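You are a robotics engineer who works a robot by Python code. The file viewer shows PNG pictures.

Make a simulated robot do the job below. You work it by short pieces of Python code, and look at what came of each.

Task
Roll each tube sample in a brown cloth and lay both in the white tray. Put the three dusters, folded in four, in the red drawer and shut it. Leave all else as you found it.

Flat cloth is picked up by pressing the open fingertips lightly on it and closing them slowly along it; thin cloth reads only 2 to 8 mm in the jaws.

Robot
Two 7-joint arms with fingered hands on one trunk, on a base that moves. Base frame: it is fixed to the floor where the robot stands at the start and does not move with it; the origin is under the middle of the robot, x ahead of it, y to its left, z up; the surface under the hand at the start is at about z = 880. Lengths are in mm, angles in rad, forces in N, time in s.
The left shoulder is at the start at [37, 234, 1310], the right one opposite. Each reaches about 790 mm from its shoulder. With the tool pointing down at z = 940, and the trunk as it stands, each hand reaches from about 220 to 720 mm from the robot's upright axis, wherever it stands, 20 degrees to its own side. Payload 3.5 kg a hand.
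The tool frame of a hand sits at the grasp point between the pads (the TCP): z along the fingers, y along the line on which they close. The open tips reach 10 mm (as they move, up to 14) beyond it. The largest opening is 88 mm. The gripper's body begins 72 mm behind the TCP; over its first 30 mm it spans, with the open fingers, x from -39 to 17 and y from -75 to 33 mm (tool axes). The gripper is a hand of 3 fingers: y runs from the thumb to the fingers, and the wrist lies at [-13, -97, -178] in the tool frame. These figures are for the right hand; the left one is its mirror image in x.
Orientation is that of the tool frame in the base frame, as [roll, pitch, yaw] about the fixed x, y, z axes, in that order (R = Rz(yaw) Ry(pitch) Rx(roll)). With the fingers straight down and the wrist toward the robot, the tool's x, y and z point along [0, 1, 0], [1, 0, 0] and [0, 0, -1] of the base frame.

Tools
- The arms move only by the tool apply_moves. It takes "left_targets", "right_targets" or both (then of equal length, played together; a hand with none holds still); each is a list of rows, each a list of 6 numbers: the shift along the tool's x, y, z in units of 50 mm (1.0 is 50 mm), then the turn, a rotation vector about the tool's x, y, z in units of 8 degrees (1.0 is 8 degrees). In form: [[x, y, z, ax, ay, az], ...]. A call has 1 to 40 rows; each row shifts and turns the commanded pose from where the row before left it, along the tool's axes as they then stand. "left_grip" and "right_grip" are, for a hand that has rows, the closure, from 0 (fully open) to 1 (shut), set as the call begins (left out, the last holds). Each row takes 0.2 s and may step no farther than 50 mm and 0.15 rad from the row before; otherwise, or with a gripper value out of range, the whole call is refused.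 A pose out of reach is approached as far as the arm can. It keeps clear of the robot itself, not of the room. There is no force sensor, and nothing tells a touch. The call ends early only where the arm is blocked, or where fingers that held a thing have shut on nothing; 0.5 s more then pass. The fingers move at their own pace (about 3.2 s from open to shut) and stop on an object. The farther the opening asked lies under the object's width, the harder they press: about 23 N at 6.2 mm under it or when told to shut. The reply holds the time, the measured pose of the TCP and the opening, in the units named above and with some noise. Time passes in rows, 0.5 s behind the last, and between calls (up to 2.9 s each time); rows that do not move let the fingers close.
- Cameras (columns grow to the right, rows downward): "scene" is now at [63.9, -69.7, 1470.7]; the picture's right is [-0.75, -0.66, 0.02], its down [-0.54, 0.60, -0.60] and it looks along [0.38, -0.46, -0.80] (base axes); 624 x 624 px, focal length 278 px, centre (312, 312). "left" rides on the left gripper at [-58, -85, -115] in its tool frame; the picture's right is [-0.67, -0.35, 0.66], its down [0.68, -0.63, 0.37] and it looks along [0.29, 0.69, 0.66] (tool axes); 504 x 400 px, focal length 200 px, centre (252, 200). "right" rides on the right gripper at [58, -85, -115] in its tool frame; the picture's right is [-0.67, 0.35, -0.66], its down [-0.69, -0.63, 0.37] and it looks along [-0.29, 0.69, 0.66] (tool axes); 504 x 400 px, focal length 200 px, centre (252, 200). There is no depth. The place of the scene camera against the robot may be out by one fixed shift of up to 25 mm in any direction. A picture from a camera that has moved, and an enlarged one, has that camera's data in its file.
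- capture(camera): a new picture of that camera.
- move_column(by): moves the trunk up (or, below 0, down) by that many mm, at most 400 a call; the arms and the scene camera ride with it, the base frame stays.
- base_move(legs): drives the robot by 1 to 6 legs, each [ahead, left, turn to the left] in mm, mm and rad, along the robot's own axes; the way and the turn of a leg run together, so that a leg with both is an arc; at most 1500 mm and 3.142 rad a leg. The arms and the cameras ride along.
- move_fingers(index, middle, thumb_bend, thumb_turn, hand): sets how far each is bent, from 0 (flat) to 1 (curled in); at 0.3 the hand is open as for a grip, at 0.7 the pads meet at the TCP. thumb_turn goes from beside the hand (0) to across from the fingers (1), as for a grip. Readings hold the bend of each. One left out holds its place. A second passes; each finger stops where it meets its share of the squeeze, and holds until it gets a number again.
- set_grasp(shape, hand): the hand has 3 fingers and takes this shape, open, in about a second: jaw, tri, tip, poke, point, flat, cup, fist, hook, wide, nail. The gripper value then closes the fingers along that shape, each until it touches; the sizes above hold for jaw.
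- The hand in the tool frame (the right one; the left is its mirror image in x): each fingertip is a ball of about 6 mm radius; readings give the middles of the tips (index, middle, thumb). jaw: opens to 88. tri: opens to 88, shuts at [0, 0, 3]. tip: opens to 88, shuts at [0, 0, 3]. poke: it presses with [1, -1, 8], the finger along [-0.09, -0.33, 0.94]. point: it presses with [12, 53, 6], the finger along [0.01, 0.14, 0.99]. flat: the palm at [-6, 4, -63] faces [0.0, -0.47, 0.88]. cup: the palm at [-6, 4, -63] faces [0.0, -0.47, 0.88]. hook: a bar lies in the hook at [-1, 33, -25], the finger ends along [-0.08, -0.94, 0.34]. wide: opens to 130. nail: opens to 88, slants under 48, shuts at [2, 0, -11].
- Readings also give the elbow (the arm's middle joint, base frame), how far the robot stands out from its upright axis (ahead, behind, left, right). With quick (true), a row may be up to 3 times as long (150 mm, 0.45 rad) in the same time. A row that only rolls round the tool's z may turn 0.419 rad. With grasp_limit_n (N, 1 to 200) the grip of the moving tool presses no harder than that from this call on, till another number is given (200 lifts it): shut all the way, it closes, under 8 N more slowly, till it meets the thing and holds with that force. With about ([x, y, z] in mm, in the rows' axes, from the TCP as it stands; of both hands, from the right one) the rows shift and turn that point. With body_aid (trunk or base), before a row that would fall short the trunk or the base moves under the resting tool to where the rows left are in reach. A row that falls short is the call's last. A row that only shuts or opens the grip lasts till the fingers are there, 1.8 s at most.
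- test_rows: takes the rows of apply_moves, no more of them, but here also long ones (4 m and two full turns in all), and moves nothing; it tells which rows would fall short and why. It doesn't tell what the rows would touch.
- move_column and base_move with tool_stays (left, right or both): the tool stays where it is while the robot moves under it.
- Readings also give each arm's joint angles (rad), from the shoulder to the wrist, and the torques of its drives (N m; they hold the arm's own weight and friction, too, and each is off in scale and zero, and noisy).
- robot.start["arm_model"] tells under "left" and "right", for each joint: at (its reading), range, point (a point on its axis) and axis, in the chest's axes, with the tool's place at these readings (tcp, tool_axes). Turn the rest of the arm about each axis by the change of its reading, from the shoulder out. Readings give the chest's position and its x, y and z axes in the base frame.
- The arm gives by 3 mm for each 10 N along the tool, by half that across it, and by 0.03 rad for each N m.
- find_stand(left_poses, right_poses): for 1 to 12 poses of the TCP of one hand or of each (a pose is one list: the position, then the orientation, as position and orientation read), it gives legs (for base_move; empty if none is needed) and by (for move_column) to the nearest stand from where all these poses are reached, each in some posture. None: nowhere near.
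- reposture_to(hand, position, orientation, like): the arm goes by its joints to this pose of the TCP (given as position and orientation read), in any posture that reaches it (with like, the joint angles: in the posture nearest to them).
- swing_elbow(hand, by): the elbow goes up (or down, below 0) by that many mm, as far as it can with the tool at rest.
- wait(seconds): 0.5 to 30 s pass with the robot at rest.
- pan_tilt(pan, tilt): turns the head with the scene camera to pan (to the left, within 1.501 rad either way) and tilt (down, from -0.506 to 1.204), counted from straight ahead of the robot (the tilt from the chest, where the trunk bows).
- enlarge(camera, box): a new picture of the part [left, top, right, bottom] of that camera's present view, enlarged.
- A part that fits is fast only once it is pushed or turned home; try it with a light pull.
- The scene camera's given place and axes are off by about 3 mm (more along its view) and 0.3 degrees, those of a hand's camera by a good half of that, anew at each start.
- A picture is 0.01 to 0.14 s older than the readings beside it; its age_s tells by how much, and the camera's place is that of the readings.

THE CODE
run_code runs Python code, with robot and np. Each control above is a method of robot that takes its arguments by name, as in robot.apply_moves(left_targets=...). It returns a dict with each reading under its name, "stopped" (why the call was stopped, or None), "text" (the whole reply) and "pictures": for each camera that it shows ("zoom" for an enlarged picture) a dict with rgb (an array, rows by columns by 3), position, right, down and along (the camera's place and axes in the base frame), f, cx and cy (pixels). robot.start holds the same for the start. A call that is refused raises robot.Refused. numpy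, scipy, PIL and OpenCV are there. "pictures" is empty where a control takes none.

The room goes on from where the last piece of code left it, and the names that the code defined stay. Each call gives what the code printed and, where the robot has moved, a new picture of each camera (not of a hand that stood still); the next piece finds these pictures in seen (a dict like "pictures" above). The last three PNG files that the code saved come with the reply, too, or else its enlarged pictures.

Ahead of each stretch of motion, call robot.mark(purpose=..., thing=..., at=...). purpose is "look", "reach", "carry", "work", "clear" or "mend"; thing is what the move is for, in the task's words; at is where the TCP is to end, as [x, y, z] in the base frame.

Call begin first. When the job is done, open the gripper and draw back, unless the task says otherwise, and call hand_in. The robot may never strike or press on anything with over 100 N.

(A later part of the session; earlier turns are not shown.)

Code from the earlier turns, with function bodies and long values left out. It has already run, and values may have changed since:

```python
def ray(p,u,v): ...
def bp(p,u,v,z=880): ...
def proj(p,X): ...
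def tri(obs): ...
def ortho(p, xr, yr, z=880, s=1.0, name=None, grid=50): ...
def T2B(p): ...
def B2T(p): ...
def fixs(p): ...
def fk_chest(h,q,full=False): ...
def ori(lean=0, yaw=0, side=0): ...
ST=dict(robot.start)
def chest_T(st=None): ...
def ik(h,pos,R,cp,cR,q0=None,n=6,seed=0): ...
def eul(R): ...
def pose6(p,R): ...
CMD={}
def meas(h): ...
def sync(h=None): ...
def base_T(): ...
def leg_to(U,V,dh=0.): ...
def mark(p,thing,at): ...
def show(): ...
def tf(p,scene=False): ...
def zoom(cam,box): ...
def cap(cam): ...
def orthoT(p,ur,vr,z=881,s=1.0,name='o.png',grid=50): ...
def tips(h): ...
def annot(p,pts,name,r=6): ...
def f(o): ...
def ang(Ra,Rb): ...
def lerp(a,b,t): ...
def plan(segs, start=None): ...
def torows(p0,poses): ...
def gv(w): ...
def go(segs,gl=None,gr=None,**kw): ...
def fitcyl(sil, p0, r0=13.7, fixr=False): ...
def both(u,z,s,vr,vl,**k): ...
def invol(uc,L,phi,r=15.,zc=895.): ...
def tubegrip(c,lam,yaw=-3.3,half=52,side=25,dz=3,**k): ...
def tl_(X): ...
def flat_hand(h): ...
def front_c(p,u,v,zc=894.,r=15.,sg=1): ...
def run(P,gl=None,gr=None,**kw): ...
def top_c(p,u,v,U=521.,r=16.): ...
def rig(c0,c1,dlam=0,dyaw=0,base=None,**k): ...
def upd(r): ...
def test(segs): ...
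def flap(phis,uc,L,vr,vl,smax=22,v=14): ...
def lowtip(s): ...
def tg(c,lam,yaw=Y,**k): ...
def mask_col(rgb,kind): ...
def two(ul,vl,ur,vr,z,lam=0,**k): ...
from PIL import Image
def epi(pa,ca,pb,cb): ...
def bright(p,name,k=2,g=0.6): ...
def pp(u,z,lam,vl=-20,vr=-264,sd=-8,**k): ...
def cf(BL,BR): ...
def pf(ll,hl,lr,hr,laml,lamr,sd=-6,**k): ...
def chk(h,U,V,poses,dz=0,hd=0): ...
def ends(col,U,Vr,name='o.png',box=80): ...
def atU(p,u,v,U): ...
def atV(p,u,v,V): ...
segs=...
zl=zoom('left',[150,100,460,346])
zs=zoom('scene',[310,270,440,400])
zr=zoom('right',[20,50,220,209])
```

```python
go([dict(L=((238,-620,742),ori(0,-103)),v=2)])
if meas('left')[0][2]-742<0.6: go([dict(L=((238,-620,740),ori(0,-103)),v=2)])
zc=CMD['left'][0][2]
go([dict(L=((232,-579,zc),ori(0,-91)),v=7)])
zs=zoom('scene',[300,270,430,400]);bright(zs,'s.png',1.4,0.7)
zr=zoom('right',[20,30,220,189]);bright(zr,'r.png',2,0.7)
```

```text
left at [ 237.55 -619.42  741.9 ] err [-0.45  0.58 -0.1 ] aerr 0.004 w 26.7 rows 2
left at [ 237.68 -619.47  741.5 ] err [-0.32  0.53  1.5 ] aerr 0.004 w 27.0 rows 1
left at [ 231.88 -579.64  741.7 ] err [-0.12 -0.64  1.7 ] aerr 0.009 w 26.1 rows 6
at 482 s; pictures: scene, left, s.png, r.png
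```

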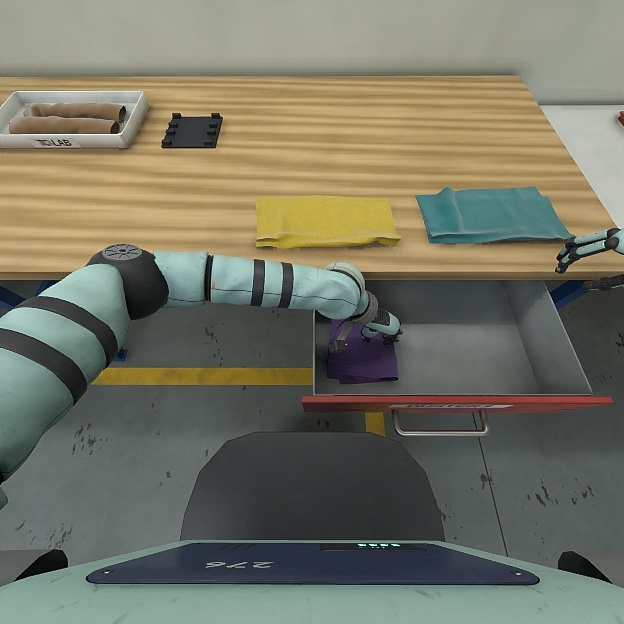

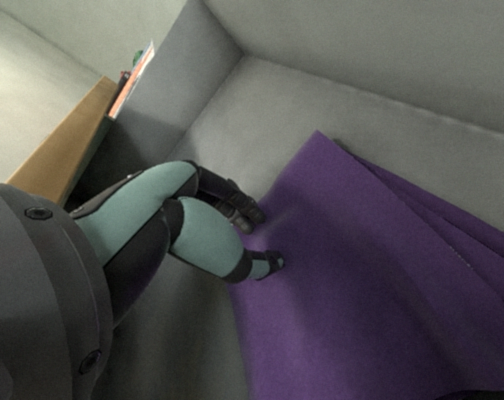

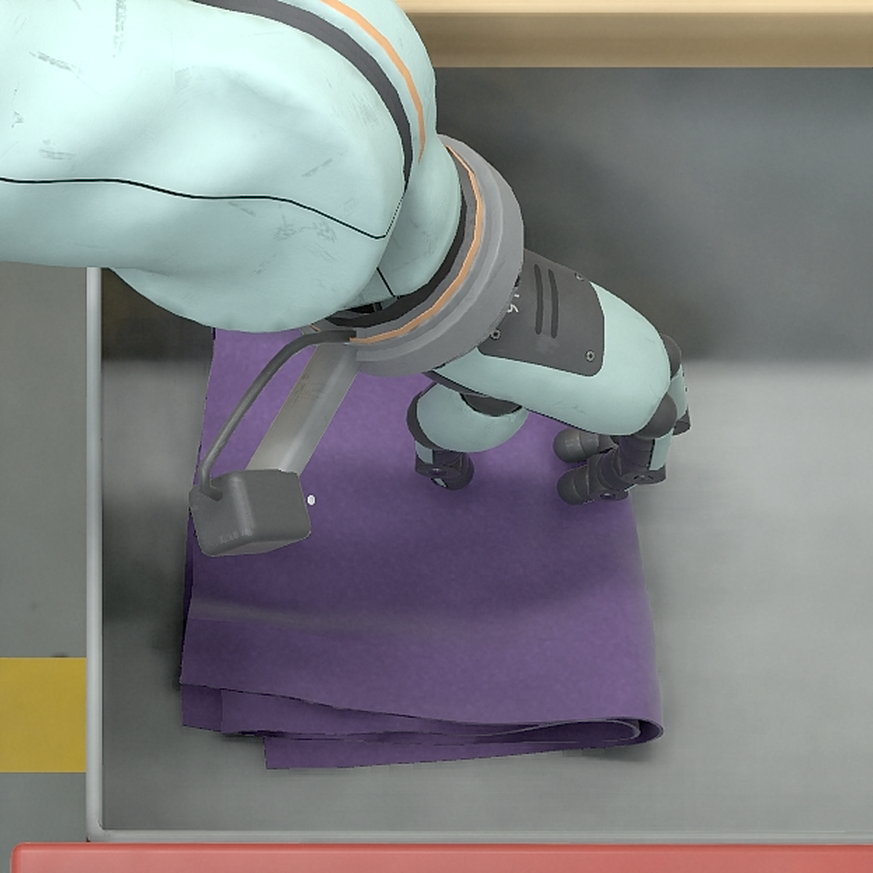

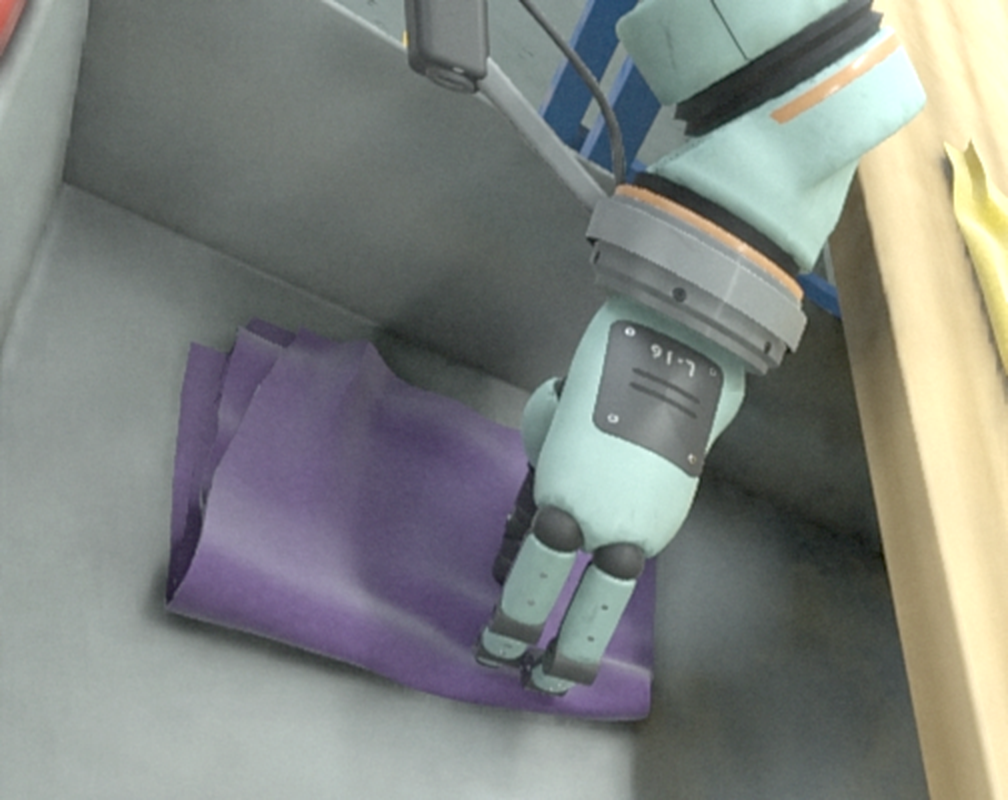

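```python
go([dict(L=((231,-561,740.3),ori(0,-89)),v=7)])
mark('clear','purple duster',(260,-250,990))
go([dict(L=((228,-563,790),ori(0,-89)),v=25),dict(L=((215,-540,900),ori(0,-80)),v=35),dict(L=((250,-270,985),ori(8,-50)),R=((330,-690,975),ori(5,72)),v=40)]);show()
zs=ends('yellow',440,(-640,-290),box=100)
zd=zoom('scene',[300,275,430,405]);bright(zd,'s.png',1.4,0.7)
```

```text
left at [ 231.1  -561.22  741.7 ] err [ 0.1  -0.22  1.4 ] aerr 0.01 w 26.7 rows 3
left at [ 251.74 -269.88  983.8 ] err [ 1.74  0.12 -1.2 ] aerr 0.005 w 26.4 rows 14
right at [ 330.81 -689.08  974.1 ] err [ 0.81  0.92 -0.9 ] aerr 0.006 w 31.9 rows 14
base [-147.   -443.22   -0.  ] chest [-128.29 -440.4  1137.9 ] bow 8.9 t 486.8 out [510.0, 260.0, 580.0, 580.0]
left [ 251.74 -269.88  983.8 ] z [ 0.09 -0.11 -0.99] y [ 0.63 -0.76  0.14] w 26.4 q [ 1.34  1.63 -1.19  2.44  1.53 -0.73  0.62] elb [  35.31   73.28 1202.  ]
right [ 330.81 -689.08  974.1 ] z [ 0.02  0.08 -1.  ] y [0.31 0.95 0.08] w 31.9 q [ 0.87  1.35 -0.56  1.85 -1.57  1.32  2.09] elb [  62.58 -946.29 1109.  ]
at 487 s; pictures: scene, right, left, o.png, s.png
```

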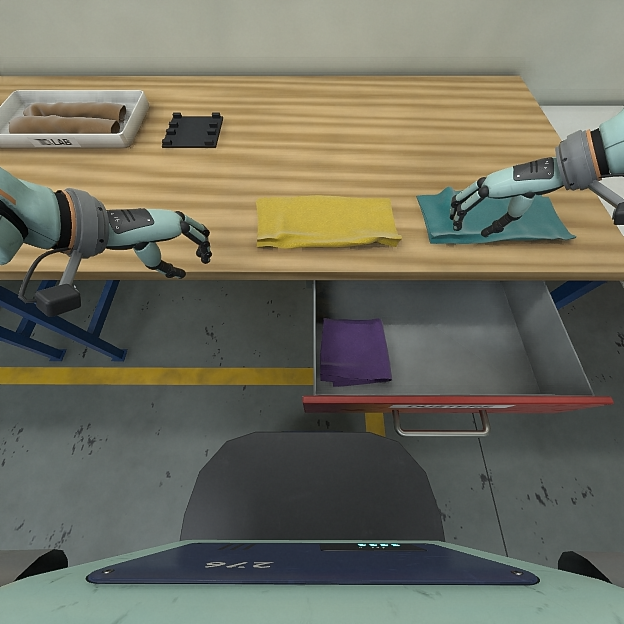

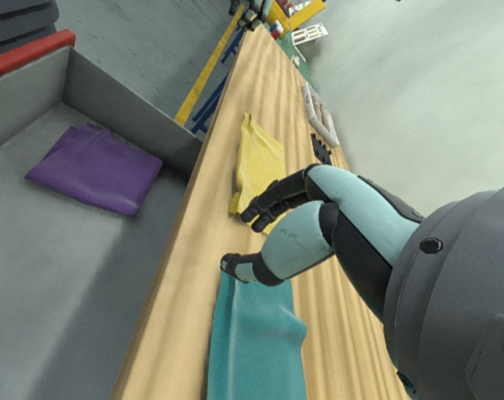

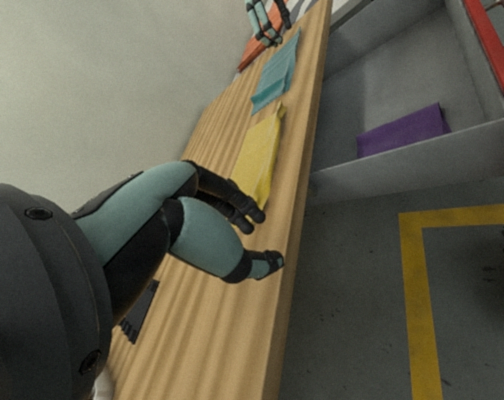

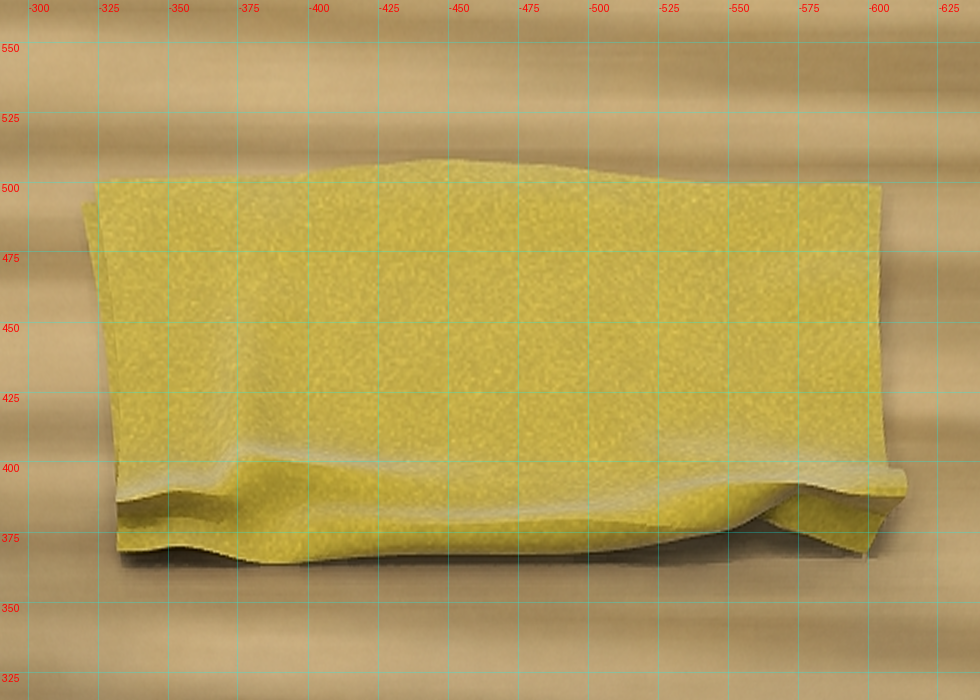

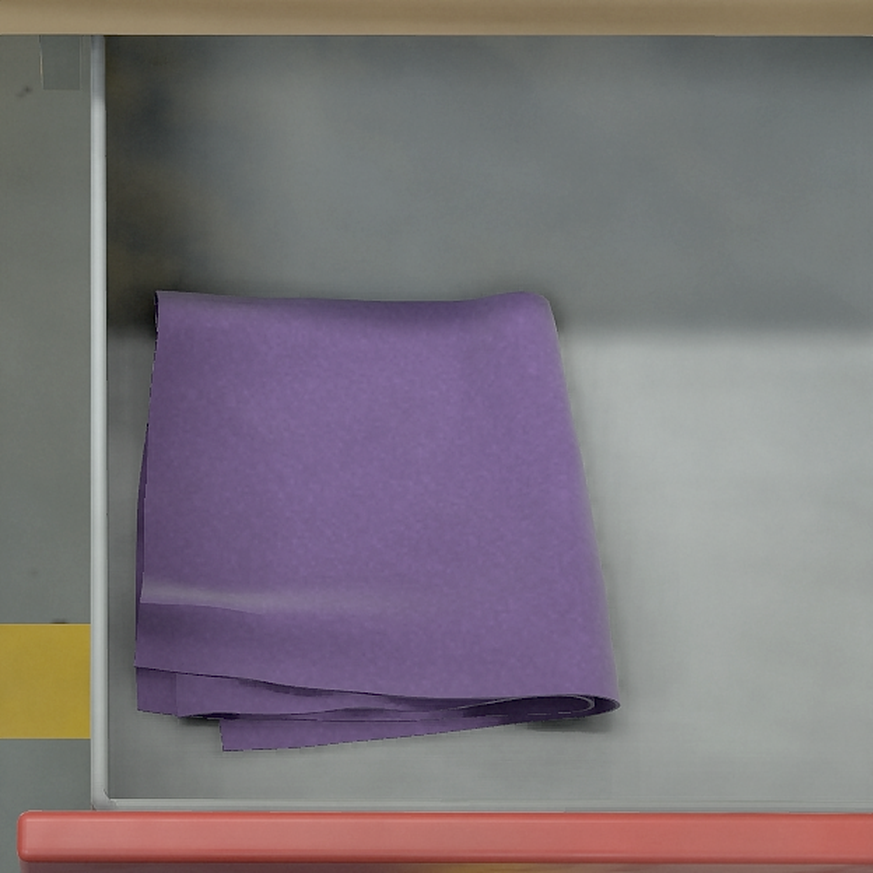

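```python
RY=ori(0.3,90)
segs=[dict(R=((428,-490,945),ori(2,86)),v=35),dict(R=((434,-465,910),RY),v=15),dict(R=((434,-465,896),RY),v=8),dict(R=((434,-465,889),RY),v=3.6)]
test(segs+[dict(R=((434,-465,1040),RY)),dict(R=((225,-600,1045),RY)),dict(R=((220,-850,1020),RY)),dict(R=((220,-850,875),ori(-8,95))),dict(R=((220,-790,830),ori(-25,95))),dict(R=((220,-720,755),ori(-40,100)))])
```

```text
['every row is in reach']
at 487 s; pictures: scene
```

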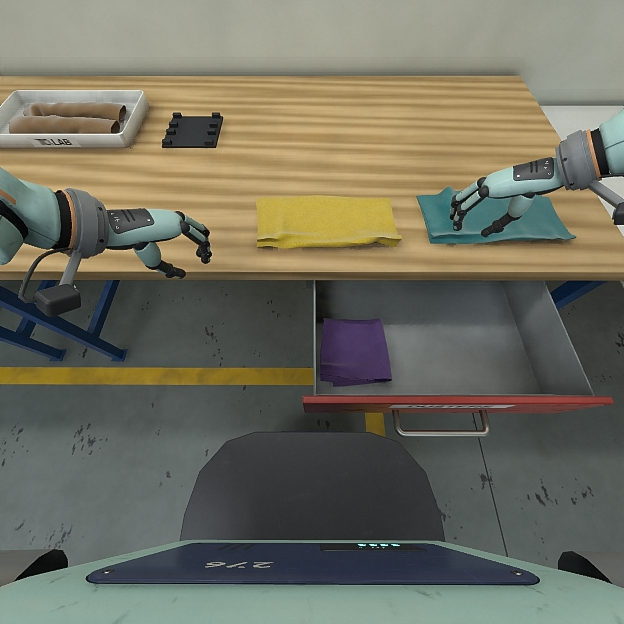

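```python
mark('reach','yellow duster',(434,-465,890))
go(segs,gr=gv(46));show();print(tips('right'))
```

```text
right at [ 434.39 -462.75  891.  ] err [0.39 2.25 2.  ] aerr 0.003 w 45.2 rows 14
base [-147.   -443.22   -0.  ] chest [-128.9  -439.35 1138.1 ] bow 8.8 t 490.1 out [640.0, 260.0, 580.0, 370.0]
left [ 251.16 -268.92  983.7 ] z [ 0.09 -0.11 -0.99] y [ 0.63 -0.76  0.14] w 26.4 q [ 1.34  1.63 -1.19  2.44  1.53 -0.73  0.62] elb [  35.31   73.28 1202.  ]
right [ 434.39 -462.75  891.  ] z [ 0.  0. -1.] y [0. 1. 0.] w 45.2 q [ 1.36  0.54 -0.99  1.09 -1.79  1.39  1.84] elb [ 216.03 -736.13 1070.  ]
[[ 429.85 -435.13  888.2 ]
 [ 443.45 -434.36  888.6 ]
 [ 434.33 -492.34  888.99]]
at 490 s; pictures: scene, right
```

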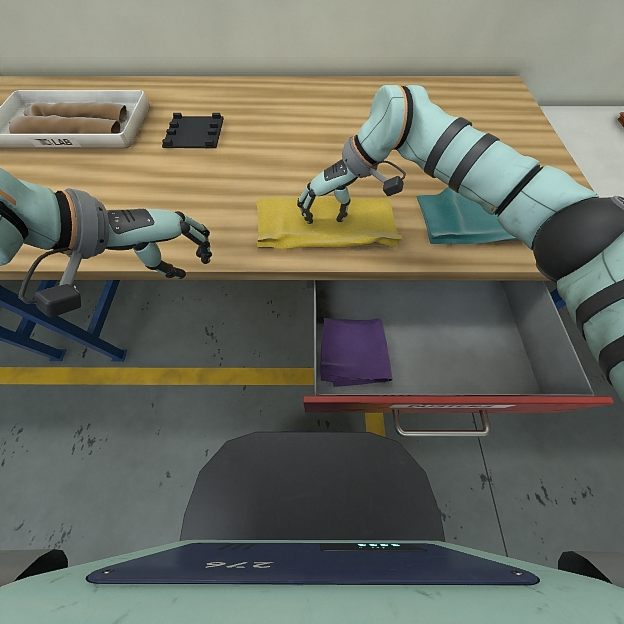

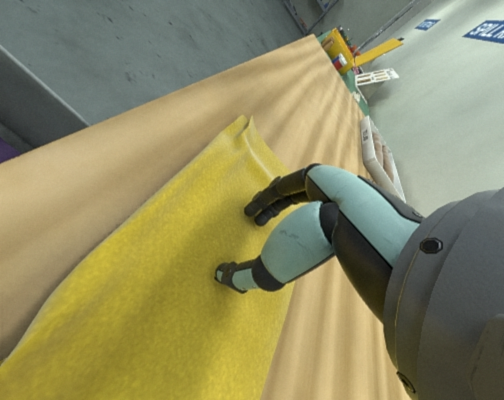

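```python
mark('work','yellow duster',(434,-465,891))
go([dict(R=((434,-465,888.7),ori(0.4,90)),n=7),dict(R=((434,-465,889.5),RY),n=3)],gr=1.0,grasp_limit_n=200);print(ST['right_fingertips'])
zs=ends('yellow',440,(-640,-290),box=100)
```

```text
right at [ 434.04 -462.67  891.4 ] err [0.04 2.33 1.9 ] aerr 0.004 w 0.0 rows 10
[[5.2, 0.3, 2.9], [-10.3, -0.6, 1.8], [-0.3, -10.0, 3.1]]
at 494 s; pictures: scene, right, o.png
```

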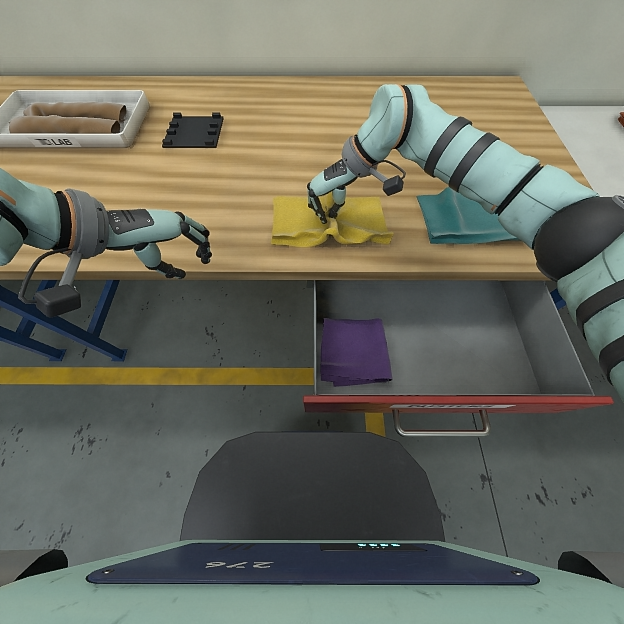

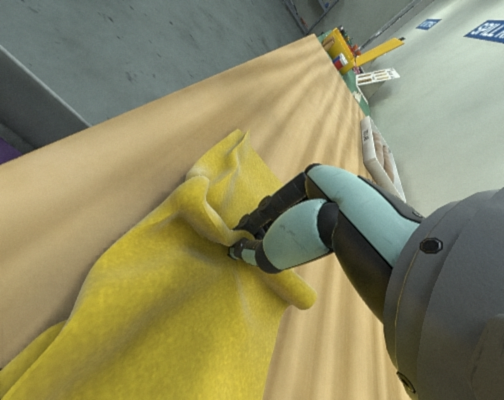

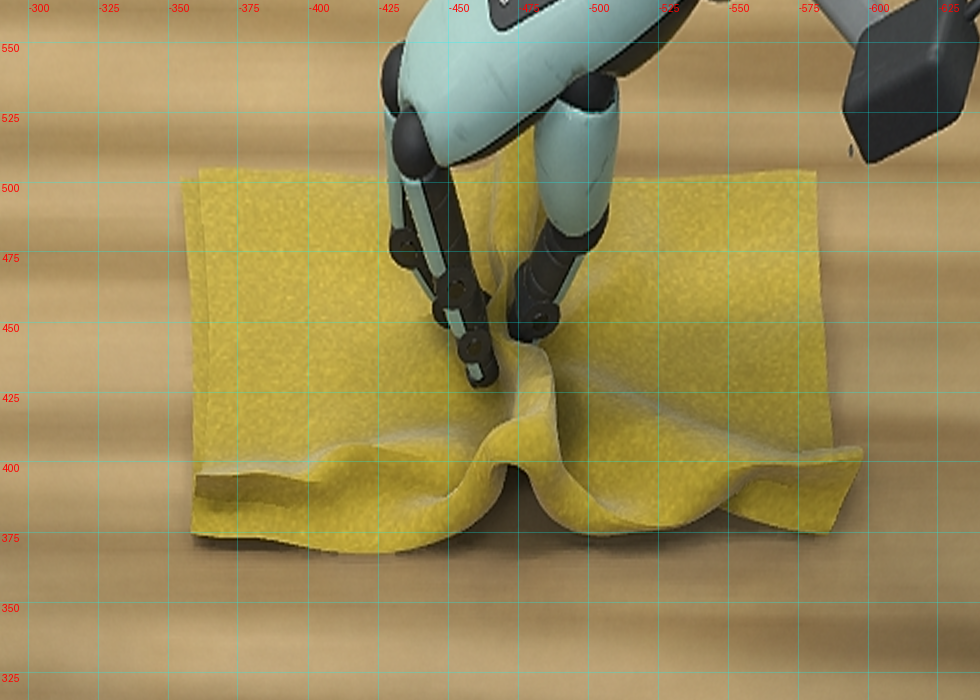

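```python
go([dict(R=((434,-465,915),RY),v=9),dict(R=((430,-470,1000),RY),v=17),dict(R=((400,-490,1045),RY),v=20)]);print(ST['right_fingertips'])
c=proj(cap('scene'),[400,-490,980]);zs=zoom('scene',[c[0]-65,c[1]-65,c[0]+65,c[1]+65]);bright(zs,'s.png',1.4,0.9)
Image.fromarray(cap('left')['rgb']).save('l.png')
```

```text
right at [ 400.85 -488.51 1043.9 ] err [ 0.85  1.49 -1.1 ] aerr 0.005 w 0.0 rows 12
[[5.2, 0.3, 2.9], [-10.3, -0.6, 1.8], [0.4, -10.2, 2.7]]
at 498 s; pictures: scene, right, s.png, l.png
```

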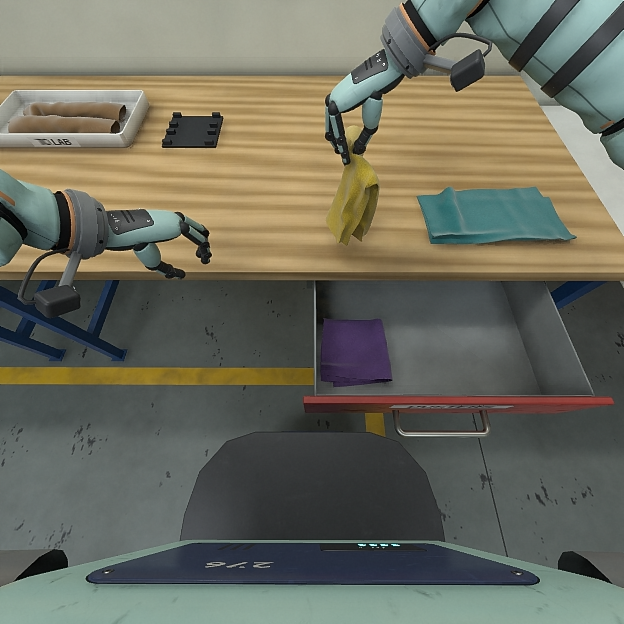

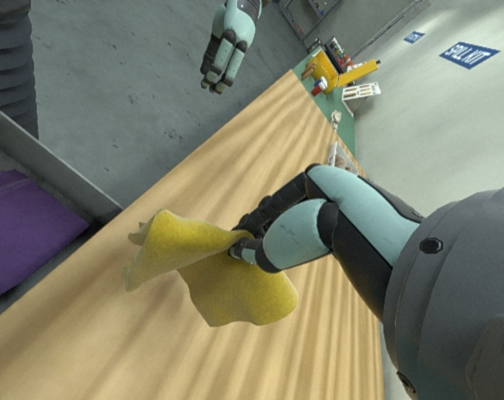

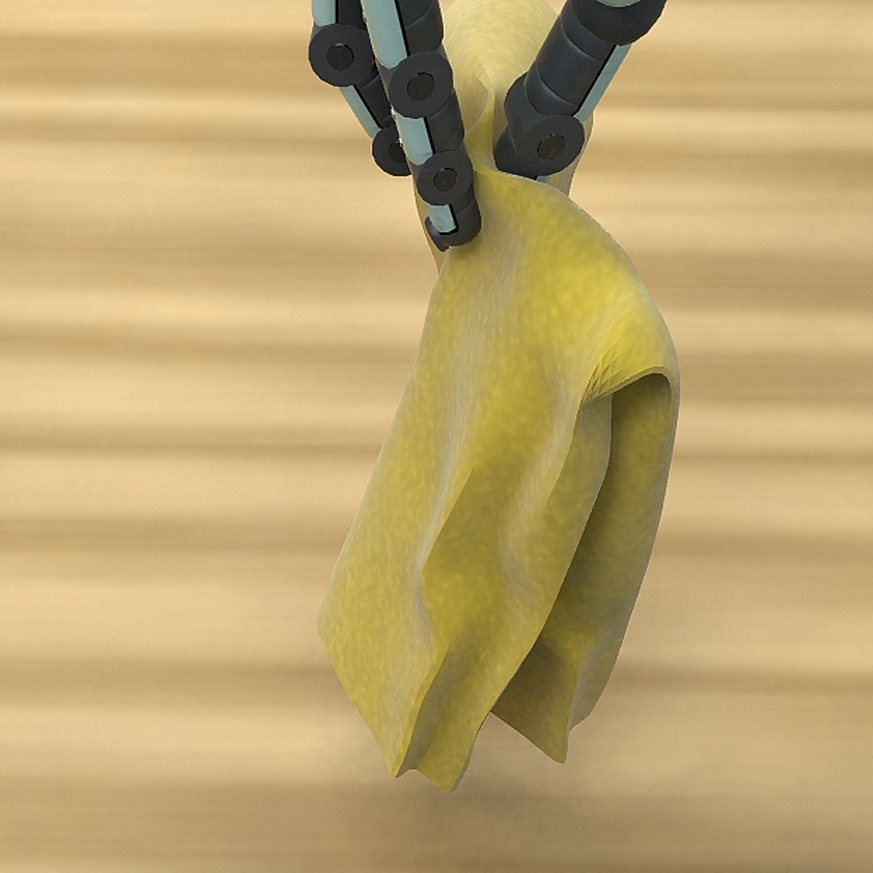

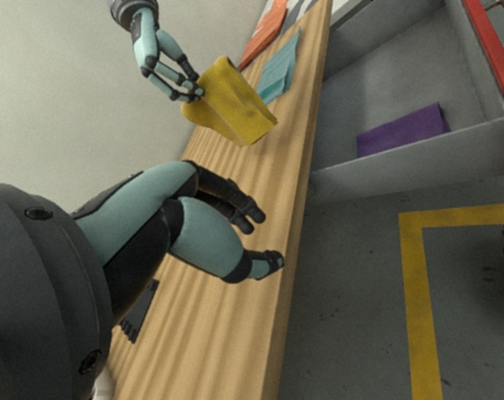

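```python
mark('carry','yellow duster',(220,-725,755))
go([dict(R=((240,-640,1040),ori(0,86)),v=30),dict(R=((218,-830,985),ori(-3,82)),v=28),dict(R=((218,-846,885),ori(-8,81)),v=20)]);show();print(ST['right_fingertips'])
c=proj(cap('scene'),[218,-840,820]);zs=zoom('scene',[c[0]-75,c[1]-75,min(624,c[0]+75),c[1]+75]);bright(zs,'s.png',1.4,0.8)
zl=zoom('left',[320,0,490,135]);bright(zl,'l.png',2,0.7)
```

```text
right at [ 217.89 -846.22  885.1 ] err [-0.11 -0.22  0.1 ] aerr 0.009 w 0.0 rows 22
base [-147.   -443.22   -0.  ] chest [-129.06 -440.9  1138.8 ] bow 8.8 t 503.0 out [440.0, 260.0, 580.0, 600.0]
left [ 251.34 -270.24  983.6 ] z [ 0.09 -0.11 -0.99] y [ 0.63 -0.76  0.14] w 26.4 q [ 1.33  1.63 -1.2   2.44  1.52 -0.73  0.62] elb [  35.67   72.35 1202.  ]
right [ 217.89 -846.22  885.1 ] z [-0.03 -0.13 -0.99] y [ 0.15  0.98 -0.14] w 0.0 q [ 0.35  1.8  -0.56  1.89 -1.23  1.15  1.46] elb [ -39.14 -974.17 1191.  ]
[[5.2, 0.3, 2.9], [-10.3, -0.6, 1.8], [0.4, -10.2, 2.7]]
at 504 s; pictures: scene, right, s.png, l.png
```

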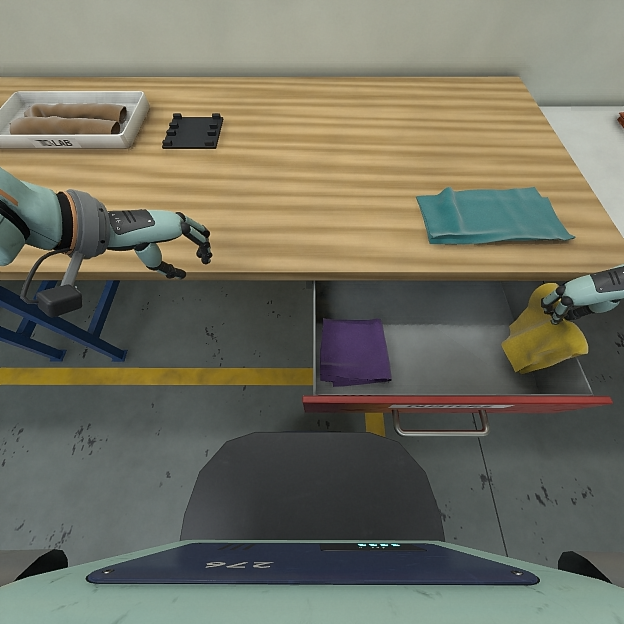

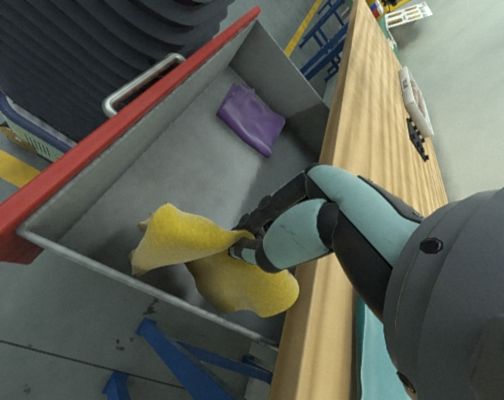

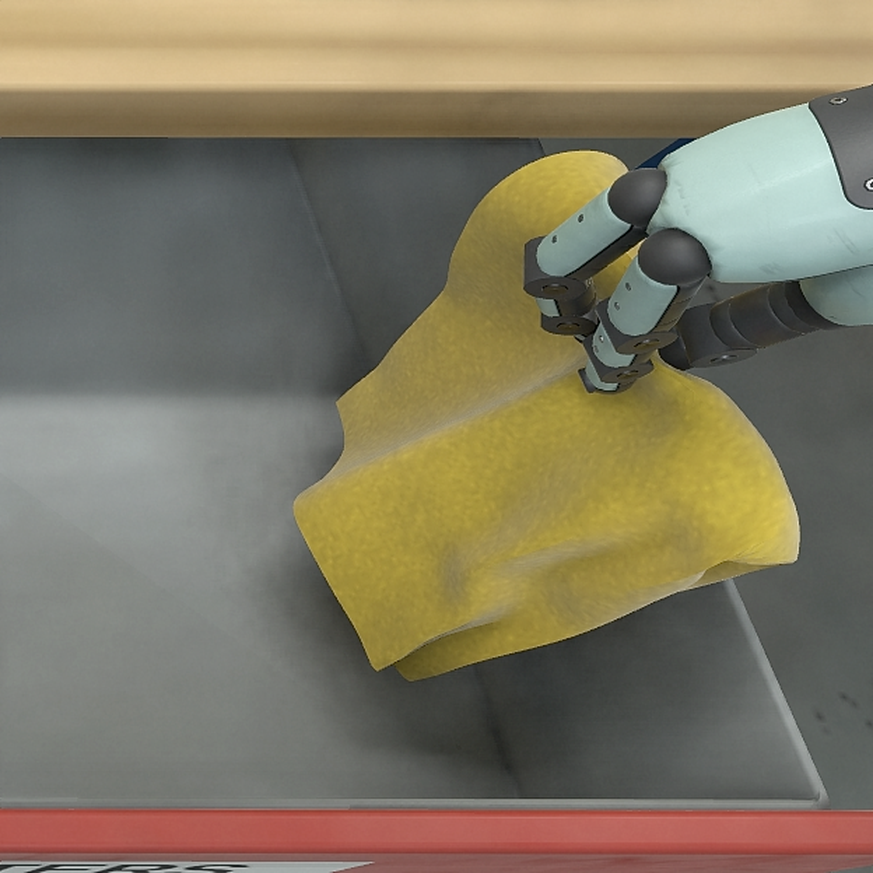

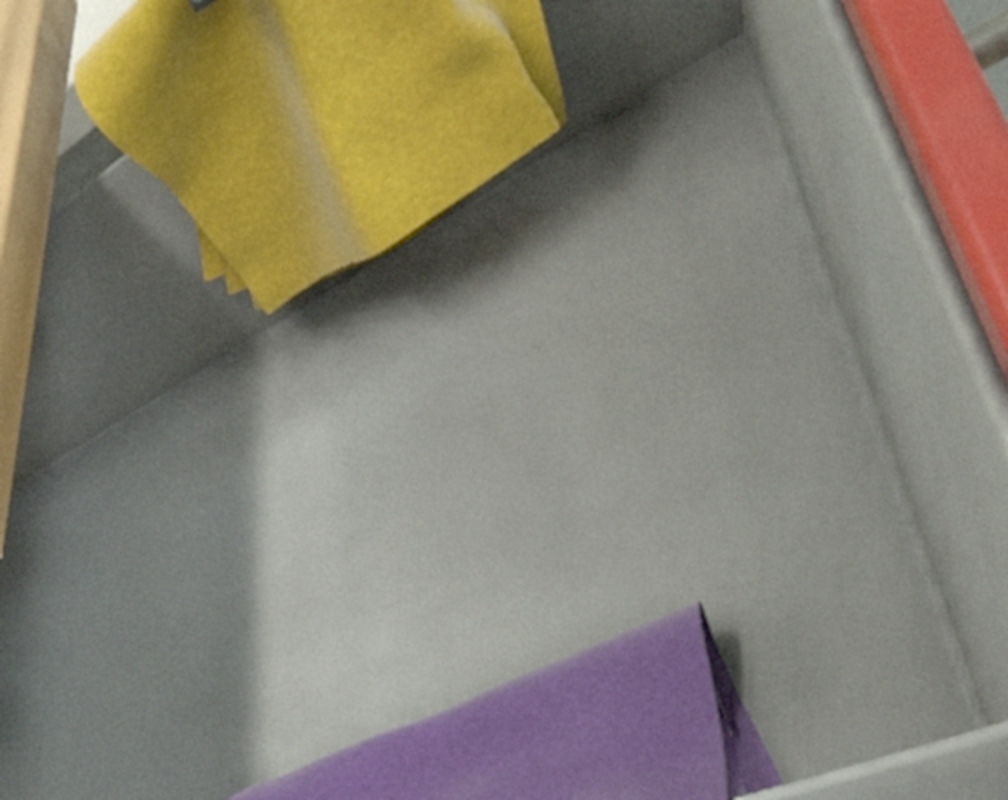

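```python
print('far',tri([(zs,337/1.4,403/1.4),(zl,269/2,314/2)]),'near',tri([(zs,377/1.4,670/1.4),(zl,558/2,130/2)]),'mid',tri([(zs,294/1.4,505/1.4),(zl,365/2,262/2)]))
```

```text
far (array([ 258.4 , -862.34,  754.45]), array([1.18, 1.18])) near (array([ 154.84, -832.77,  770.07]), array([0.79, 0.79])) mid (array([ 214.94, -823.6 ,  770.43]), array([1.2, 1.2]))
at 504 s; pictures: none, as the robot has not moved
```

```python
go([dict(R=((218,-852,856),ori(-10,81)),v=12),dict(R=((218,-822,838),ori(-18,82)),v=12),dict(R=((218,-788,820),ori(-25,83)),v=12),dict(R=((218,-755,790),ori(-32,85)),v=12)]);print(ST['right_fingertips'])
c=proj(cap('scene'),[218,-800,760]);zs=zoom('scene',[c[0]-75,c[1]-75,min(624,c[0]+75),c[1]+75]);bright(zs,'s.png',1.4,0.8)
zr=zoom('right',[50,150,350,388]);bright(zr,'r.png',2,0.75)
```

```text
right at [ 217.63 -754.45  790.6 ] err [-0.37  0.55  0.6 ] aerr 0.002 w 0.0 rows 14
[[5.2, 0.3, 2.9], [-10.3, -0.6, 1.8], [-0.5, -10.2, 1.4]]
at 507 s; pictures: scene, right, s.png, r.png
```

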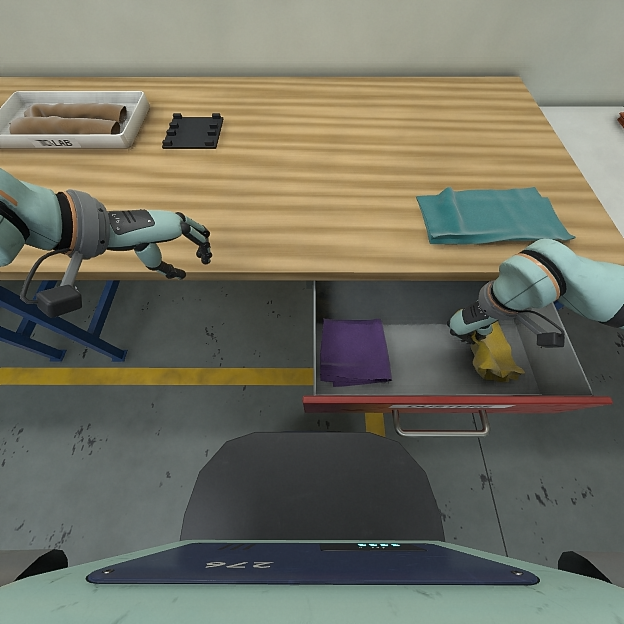

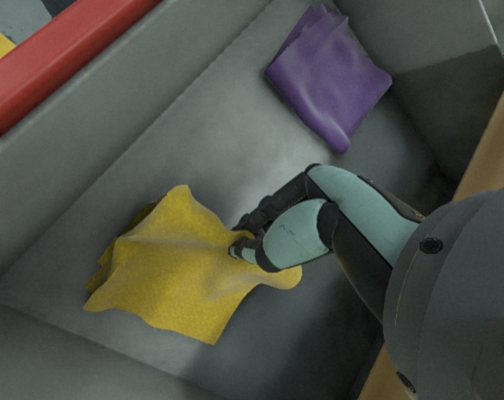

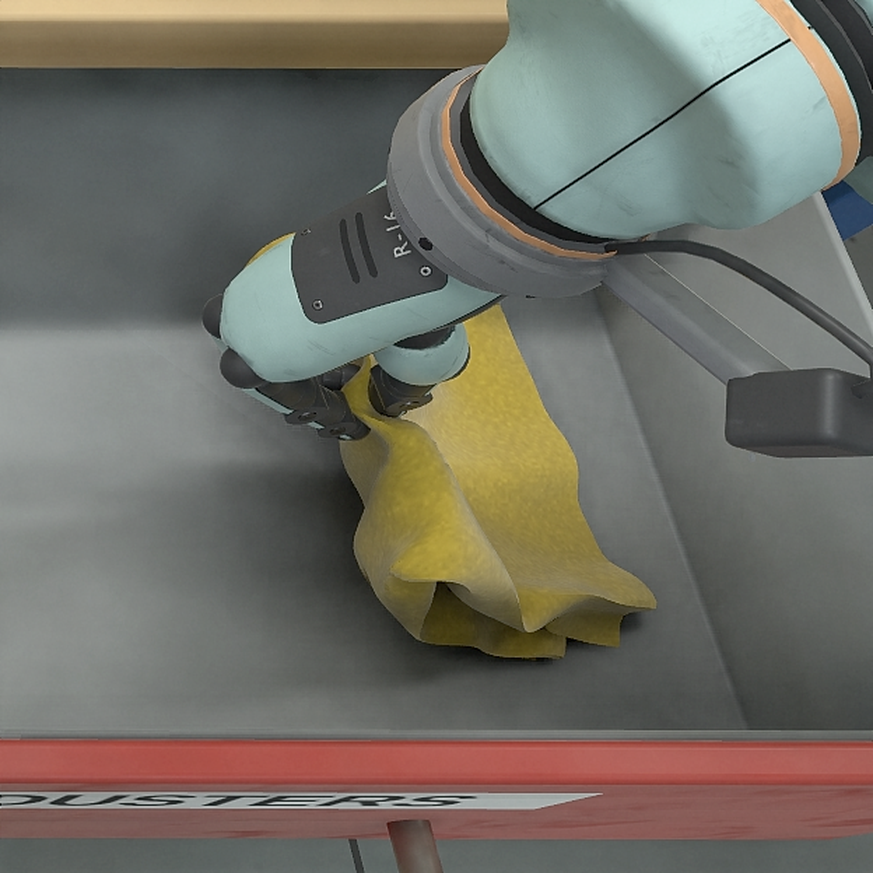

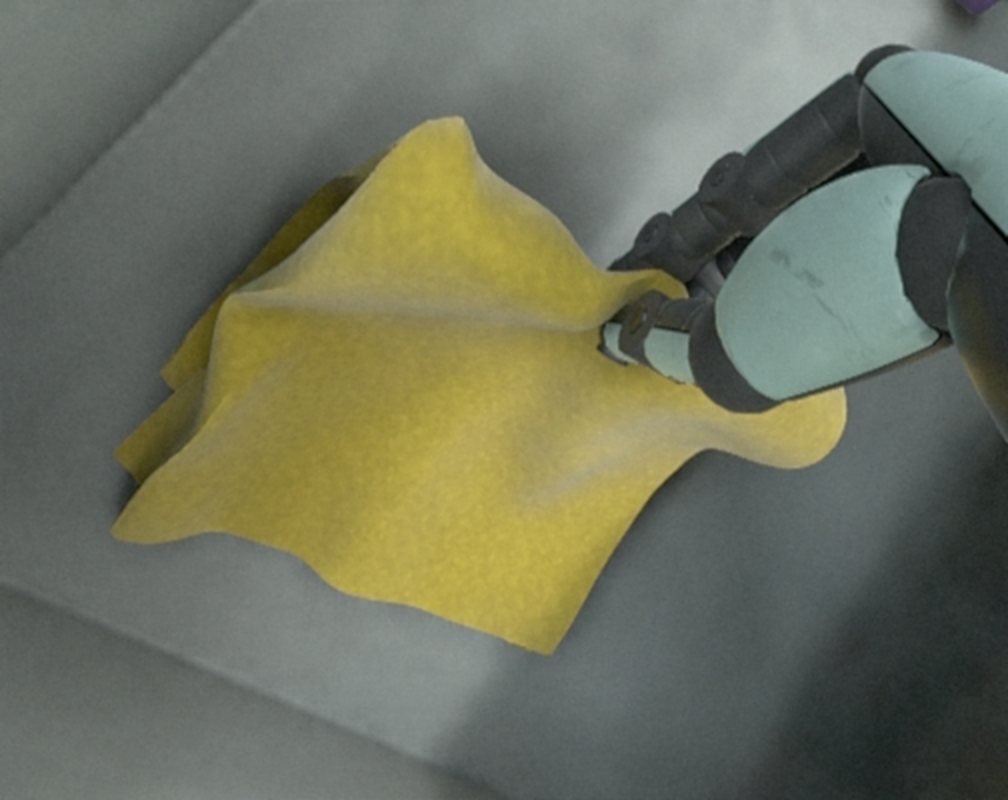

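```python
go([dict(R=((218,-732,764),ori(-38,80)),v=10),dict(R=((218,-727,756),ori(-42,77)),v=7)]);print(ST['right_fingertips'])
c=proj(cap('scene'),[218,-790,750]);zs=zoom('scene',[c[0]-75,c[1]-75,min(624,c[0]+75),c[1]+75]);bright(zs,'s.png',1.4,0.8)
zr=zoom('right',[30,150,345,400]);bright(zr,'r.png',2,0.75)
```

```text
right at [ 217.44 -727.14  756.2 ] err [-0.56 -0.14  0.2 ] aerr 0.005 w 0.0 rows 6
[[5.2, 0.3, 2.9], [-10.3, -0.6, 1.8], [0.9, -8.8, 2.1]]
at 509 s; pictures: scene, right, s.png, r.png
```

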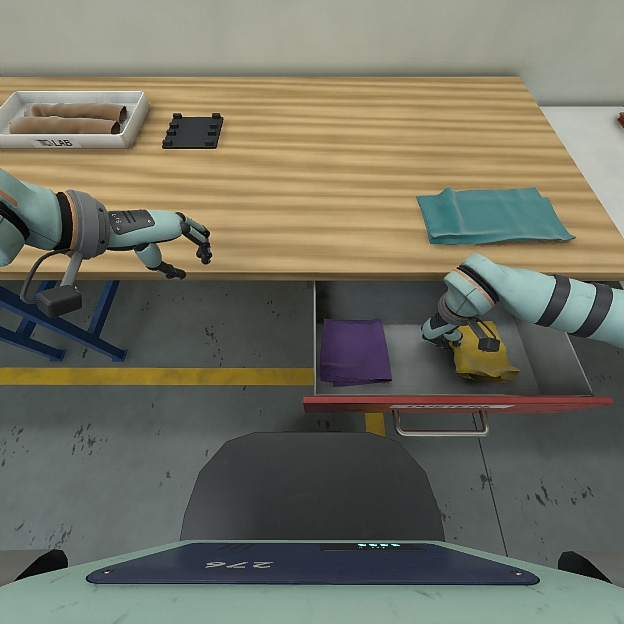

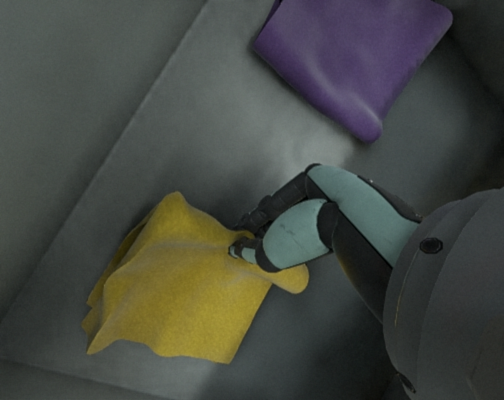

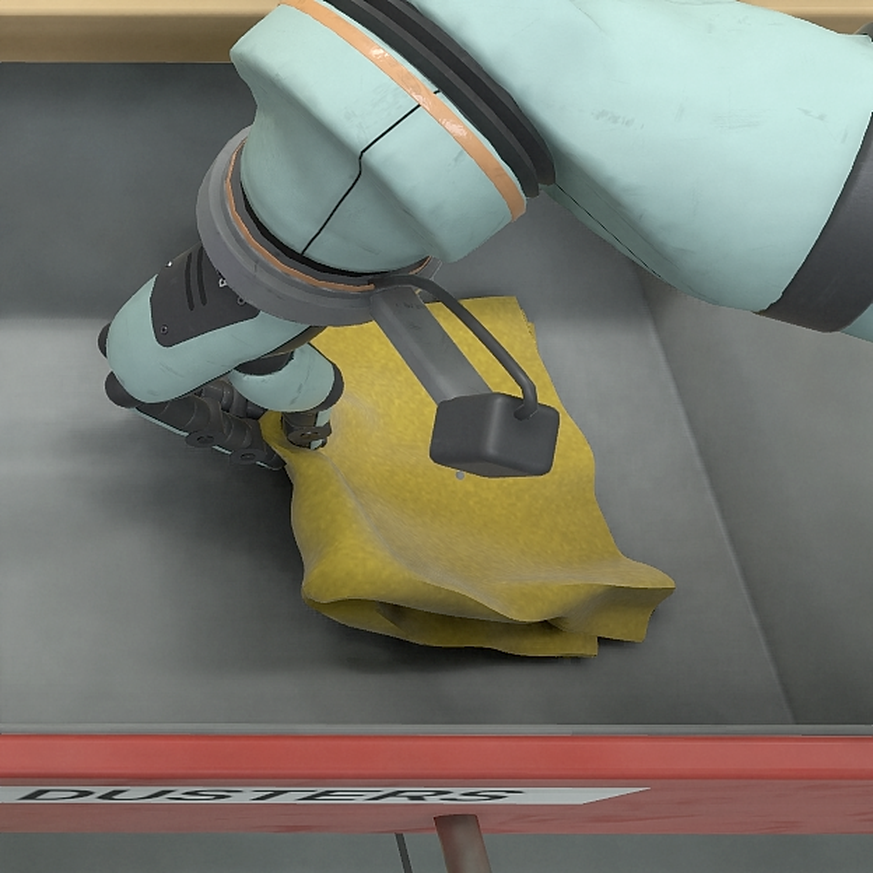

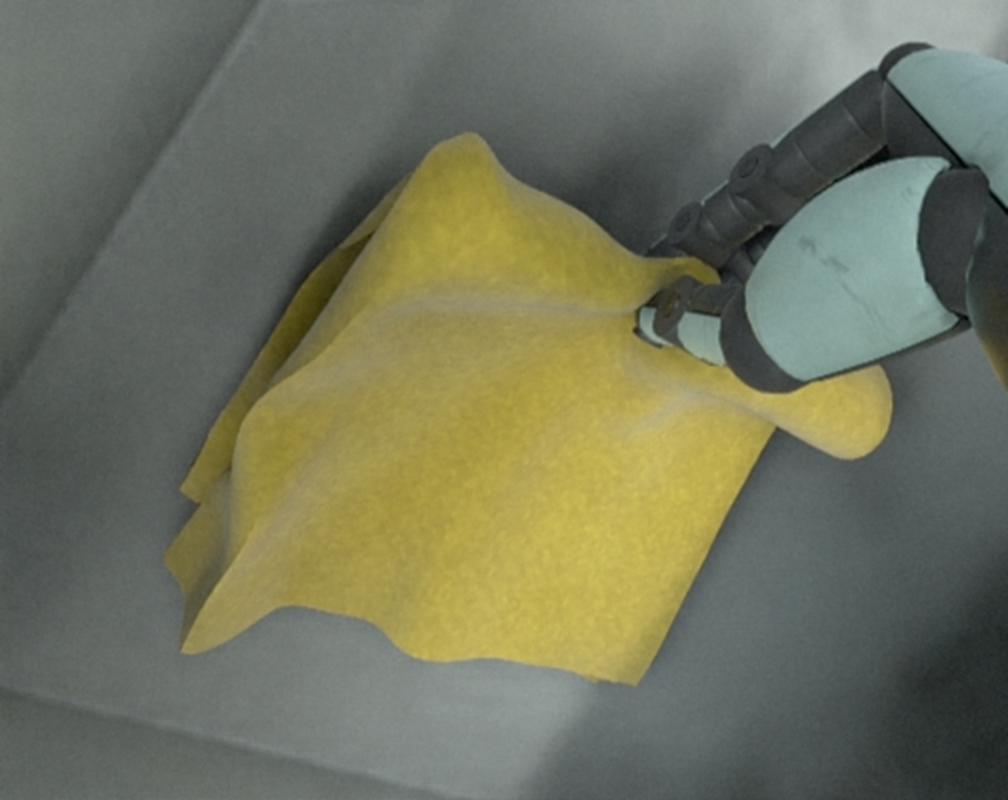

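```python
mark('clear','yellow duster',(222,-740,800))
go([dict(R=((218,-725,755),ori(-42,87)),n=5)],gr=gv(26))
go([dict(R=((219,-693,760),ori(-32,88)),v=9),dict(R=((220,-695,795),ori(-14,90)),v=15),dict(R=((224,-738,800),ori(0,92)),v=15)]);show()
c=proj(cap('scene'),[218,-790,750]);zs=zoom('scene',[c[0]-75,c[1]-75,min(624,c[0]+75),c[1]+75]);bright(zs,'s.png',1.4,0.8)
zr=zoom('right',[0,130,340,400]);bright(zr,'r.png',2,0.75)
zl=zoom('left',[320,0,490,135]);bright(zl,'l.png',2,0.7)
```

```text
right at [ 217.25 -725.51  756.  ] err [-0.75 -0.51  1.  ] aerr 0.01 w 27.8 rows 5
right at [ 223.69 -738.25  800.9 ] err [-0.31 -0.25  0.9 ] aerr 0.007 w 27.8 rows 10
base [-147.   -443.22   -0.  ] chest [-128.83 -440.39 1138.8 ] bow 8.8 t 512.9 out [440.0, 260.0, 580.0, 590.0]
left [ 251.45 -269.67  983.4 ] z [ 0.09 -0.11 -0.99] y [ 0.63 -0.76  0.14] w 26.4 q [ 1.33  1.63 -1.2   2.44  1.52 -0.73  0.62] elb [  35.67   72.35 1202.  ]
right [ 223.69 -738.25  800.9 ] z [-0.01  0.   -1.  ] y [-0.03  1.    0.  ] w 27.8 q [ 0.42  1.35 -0.61  1.9  -1.59  1.22  1.53] elb [  -4.77 -963.27 1063.  ]
at 513 s; pictures: scene, right, s.png, r.png, l.png
```

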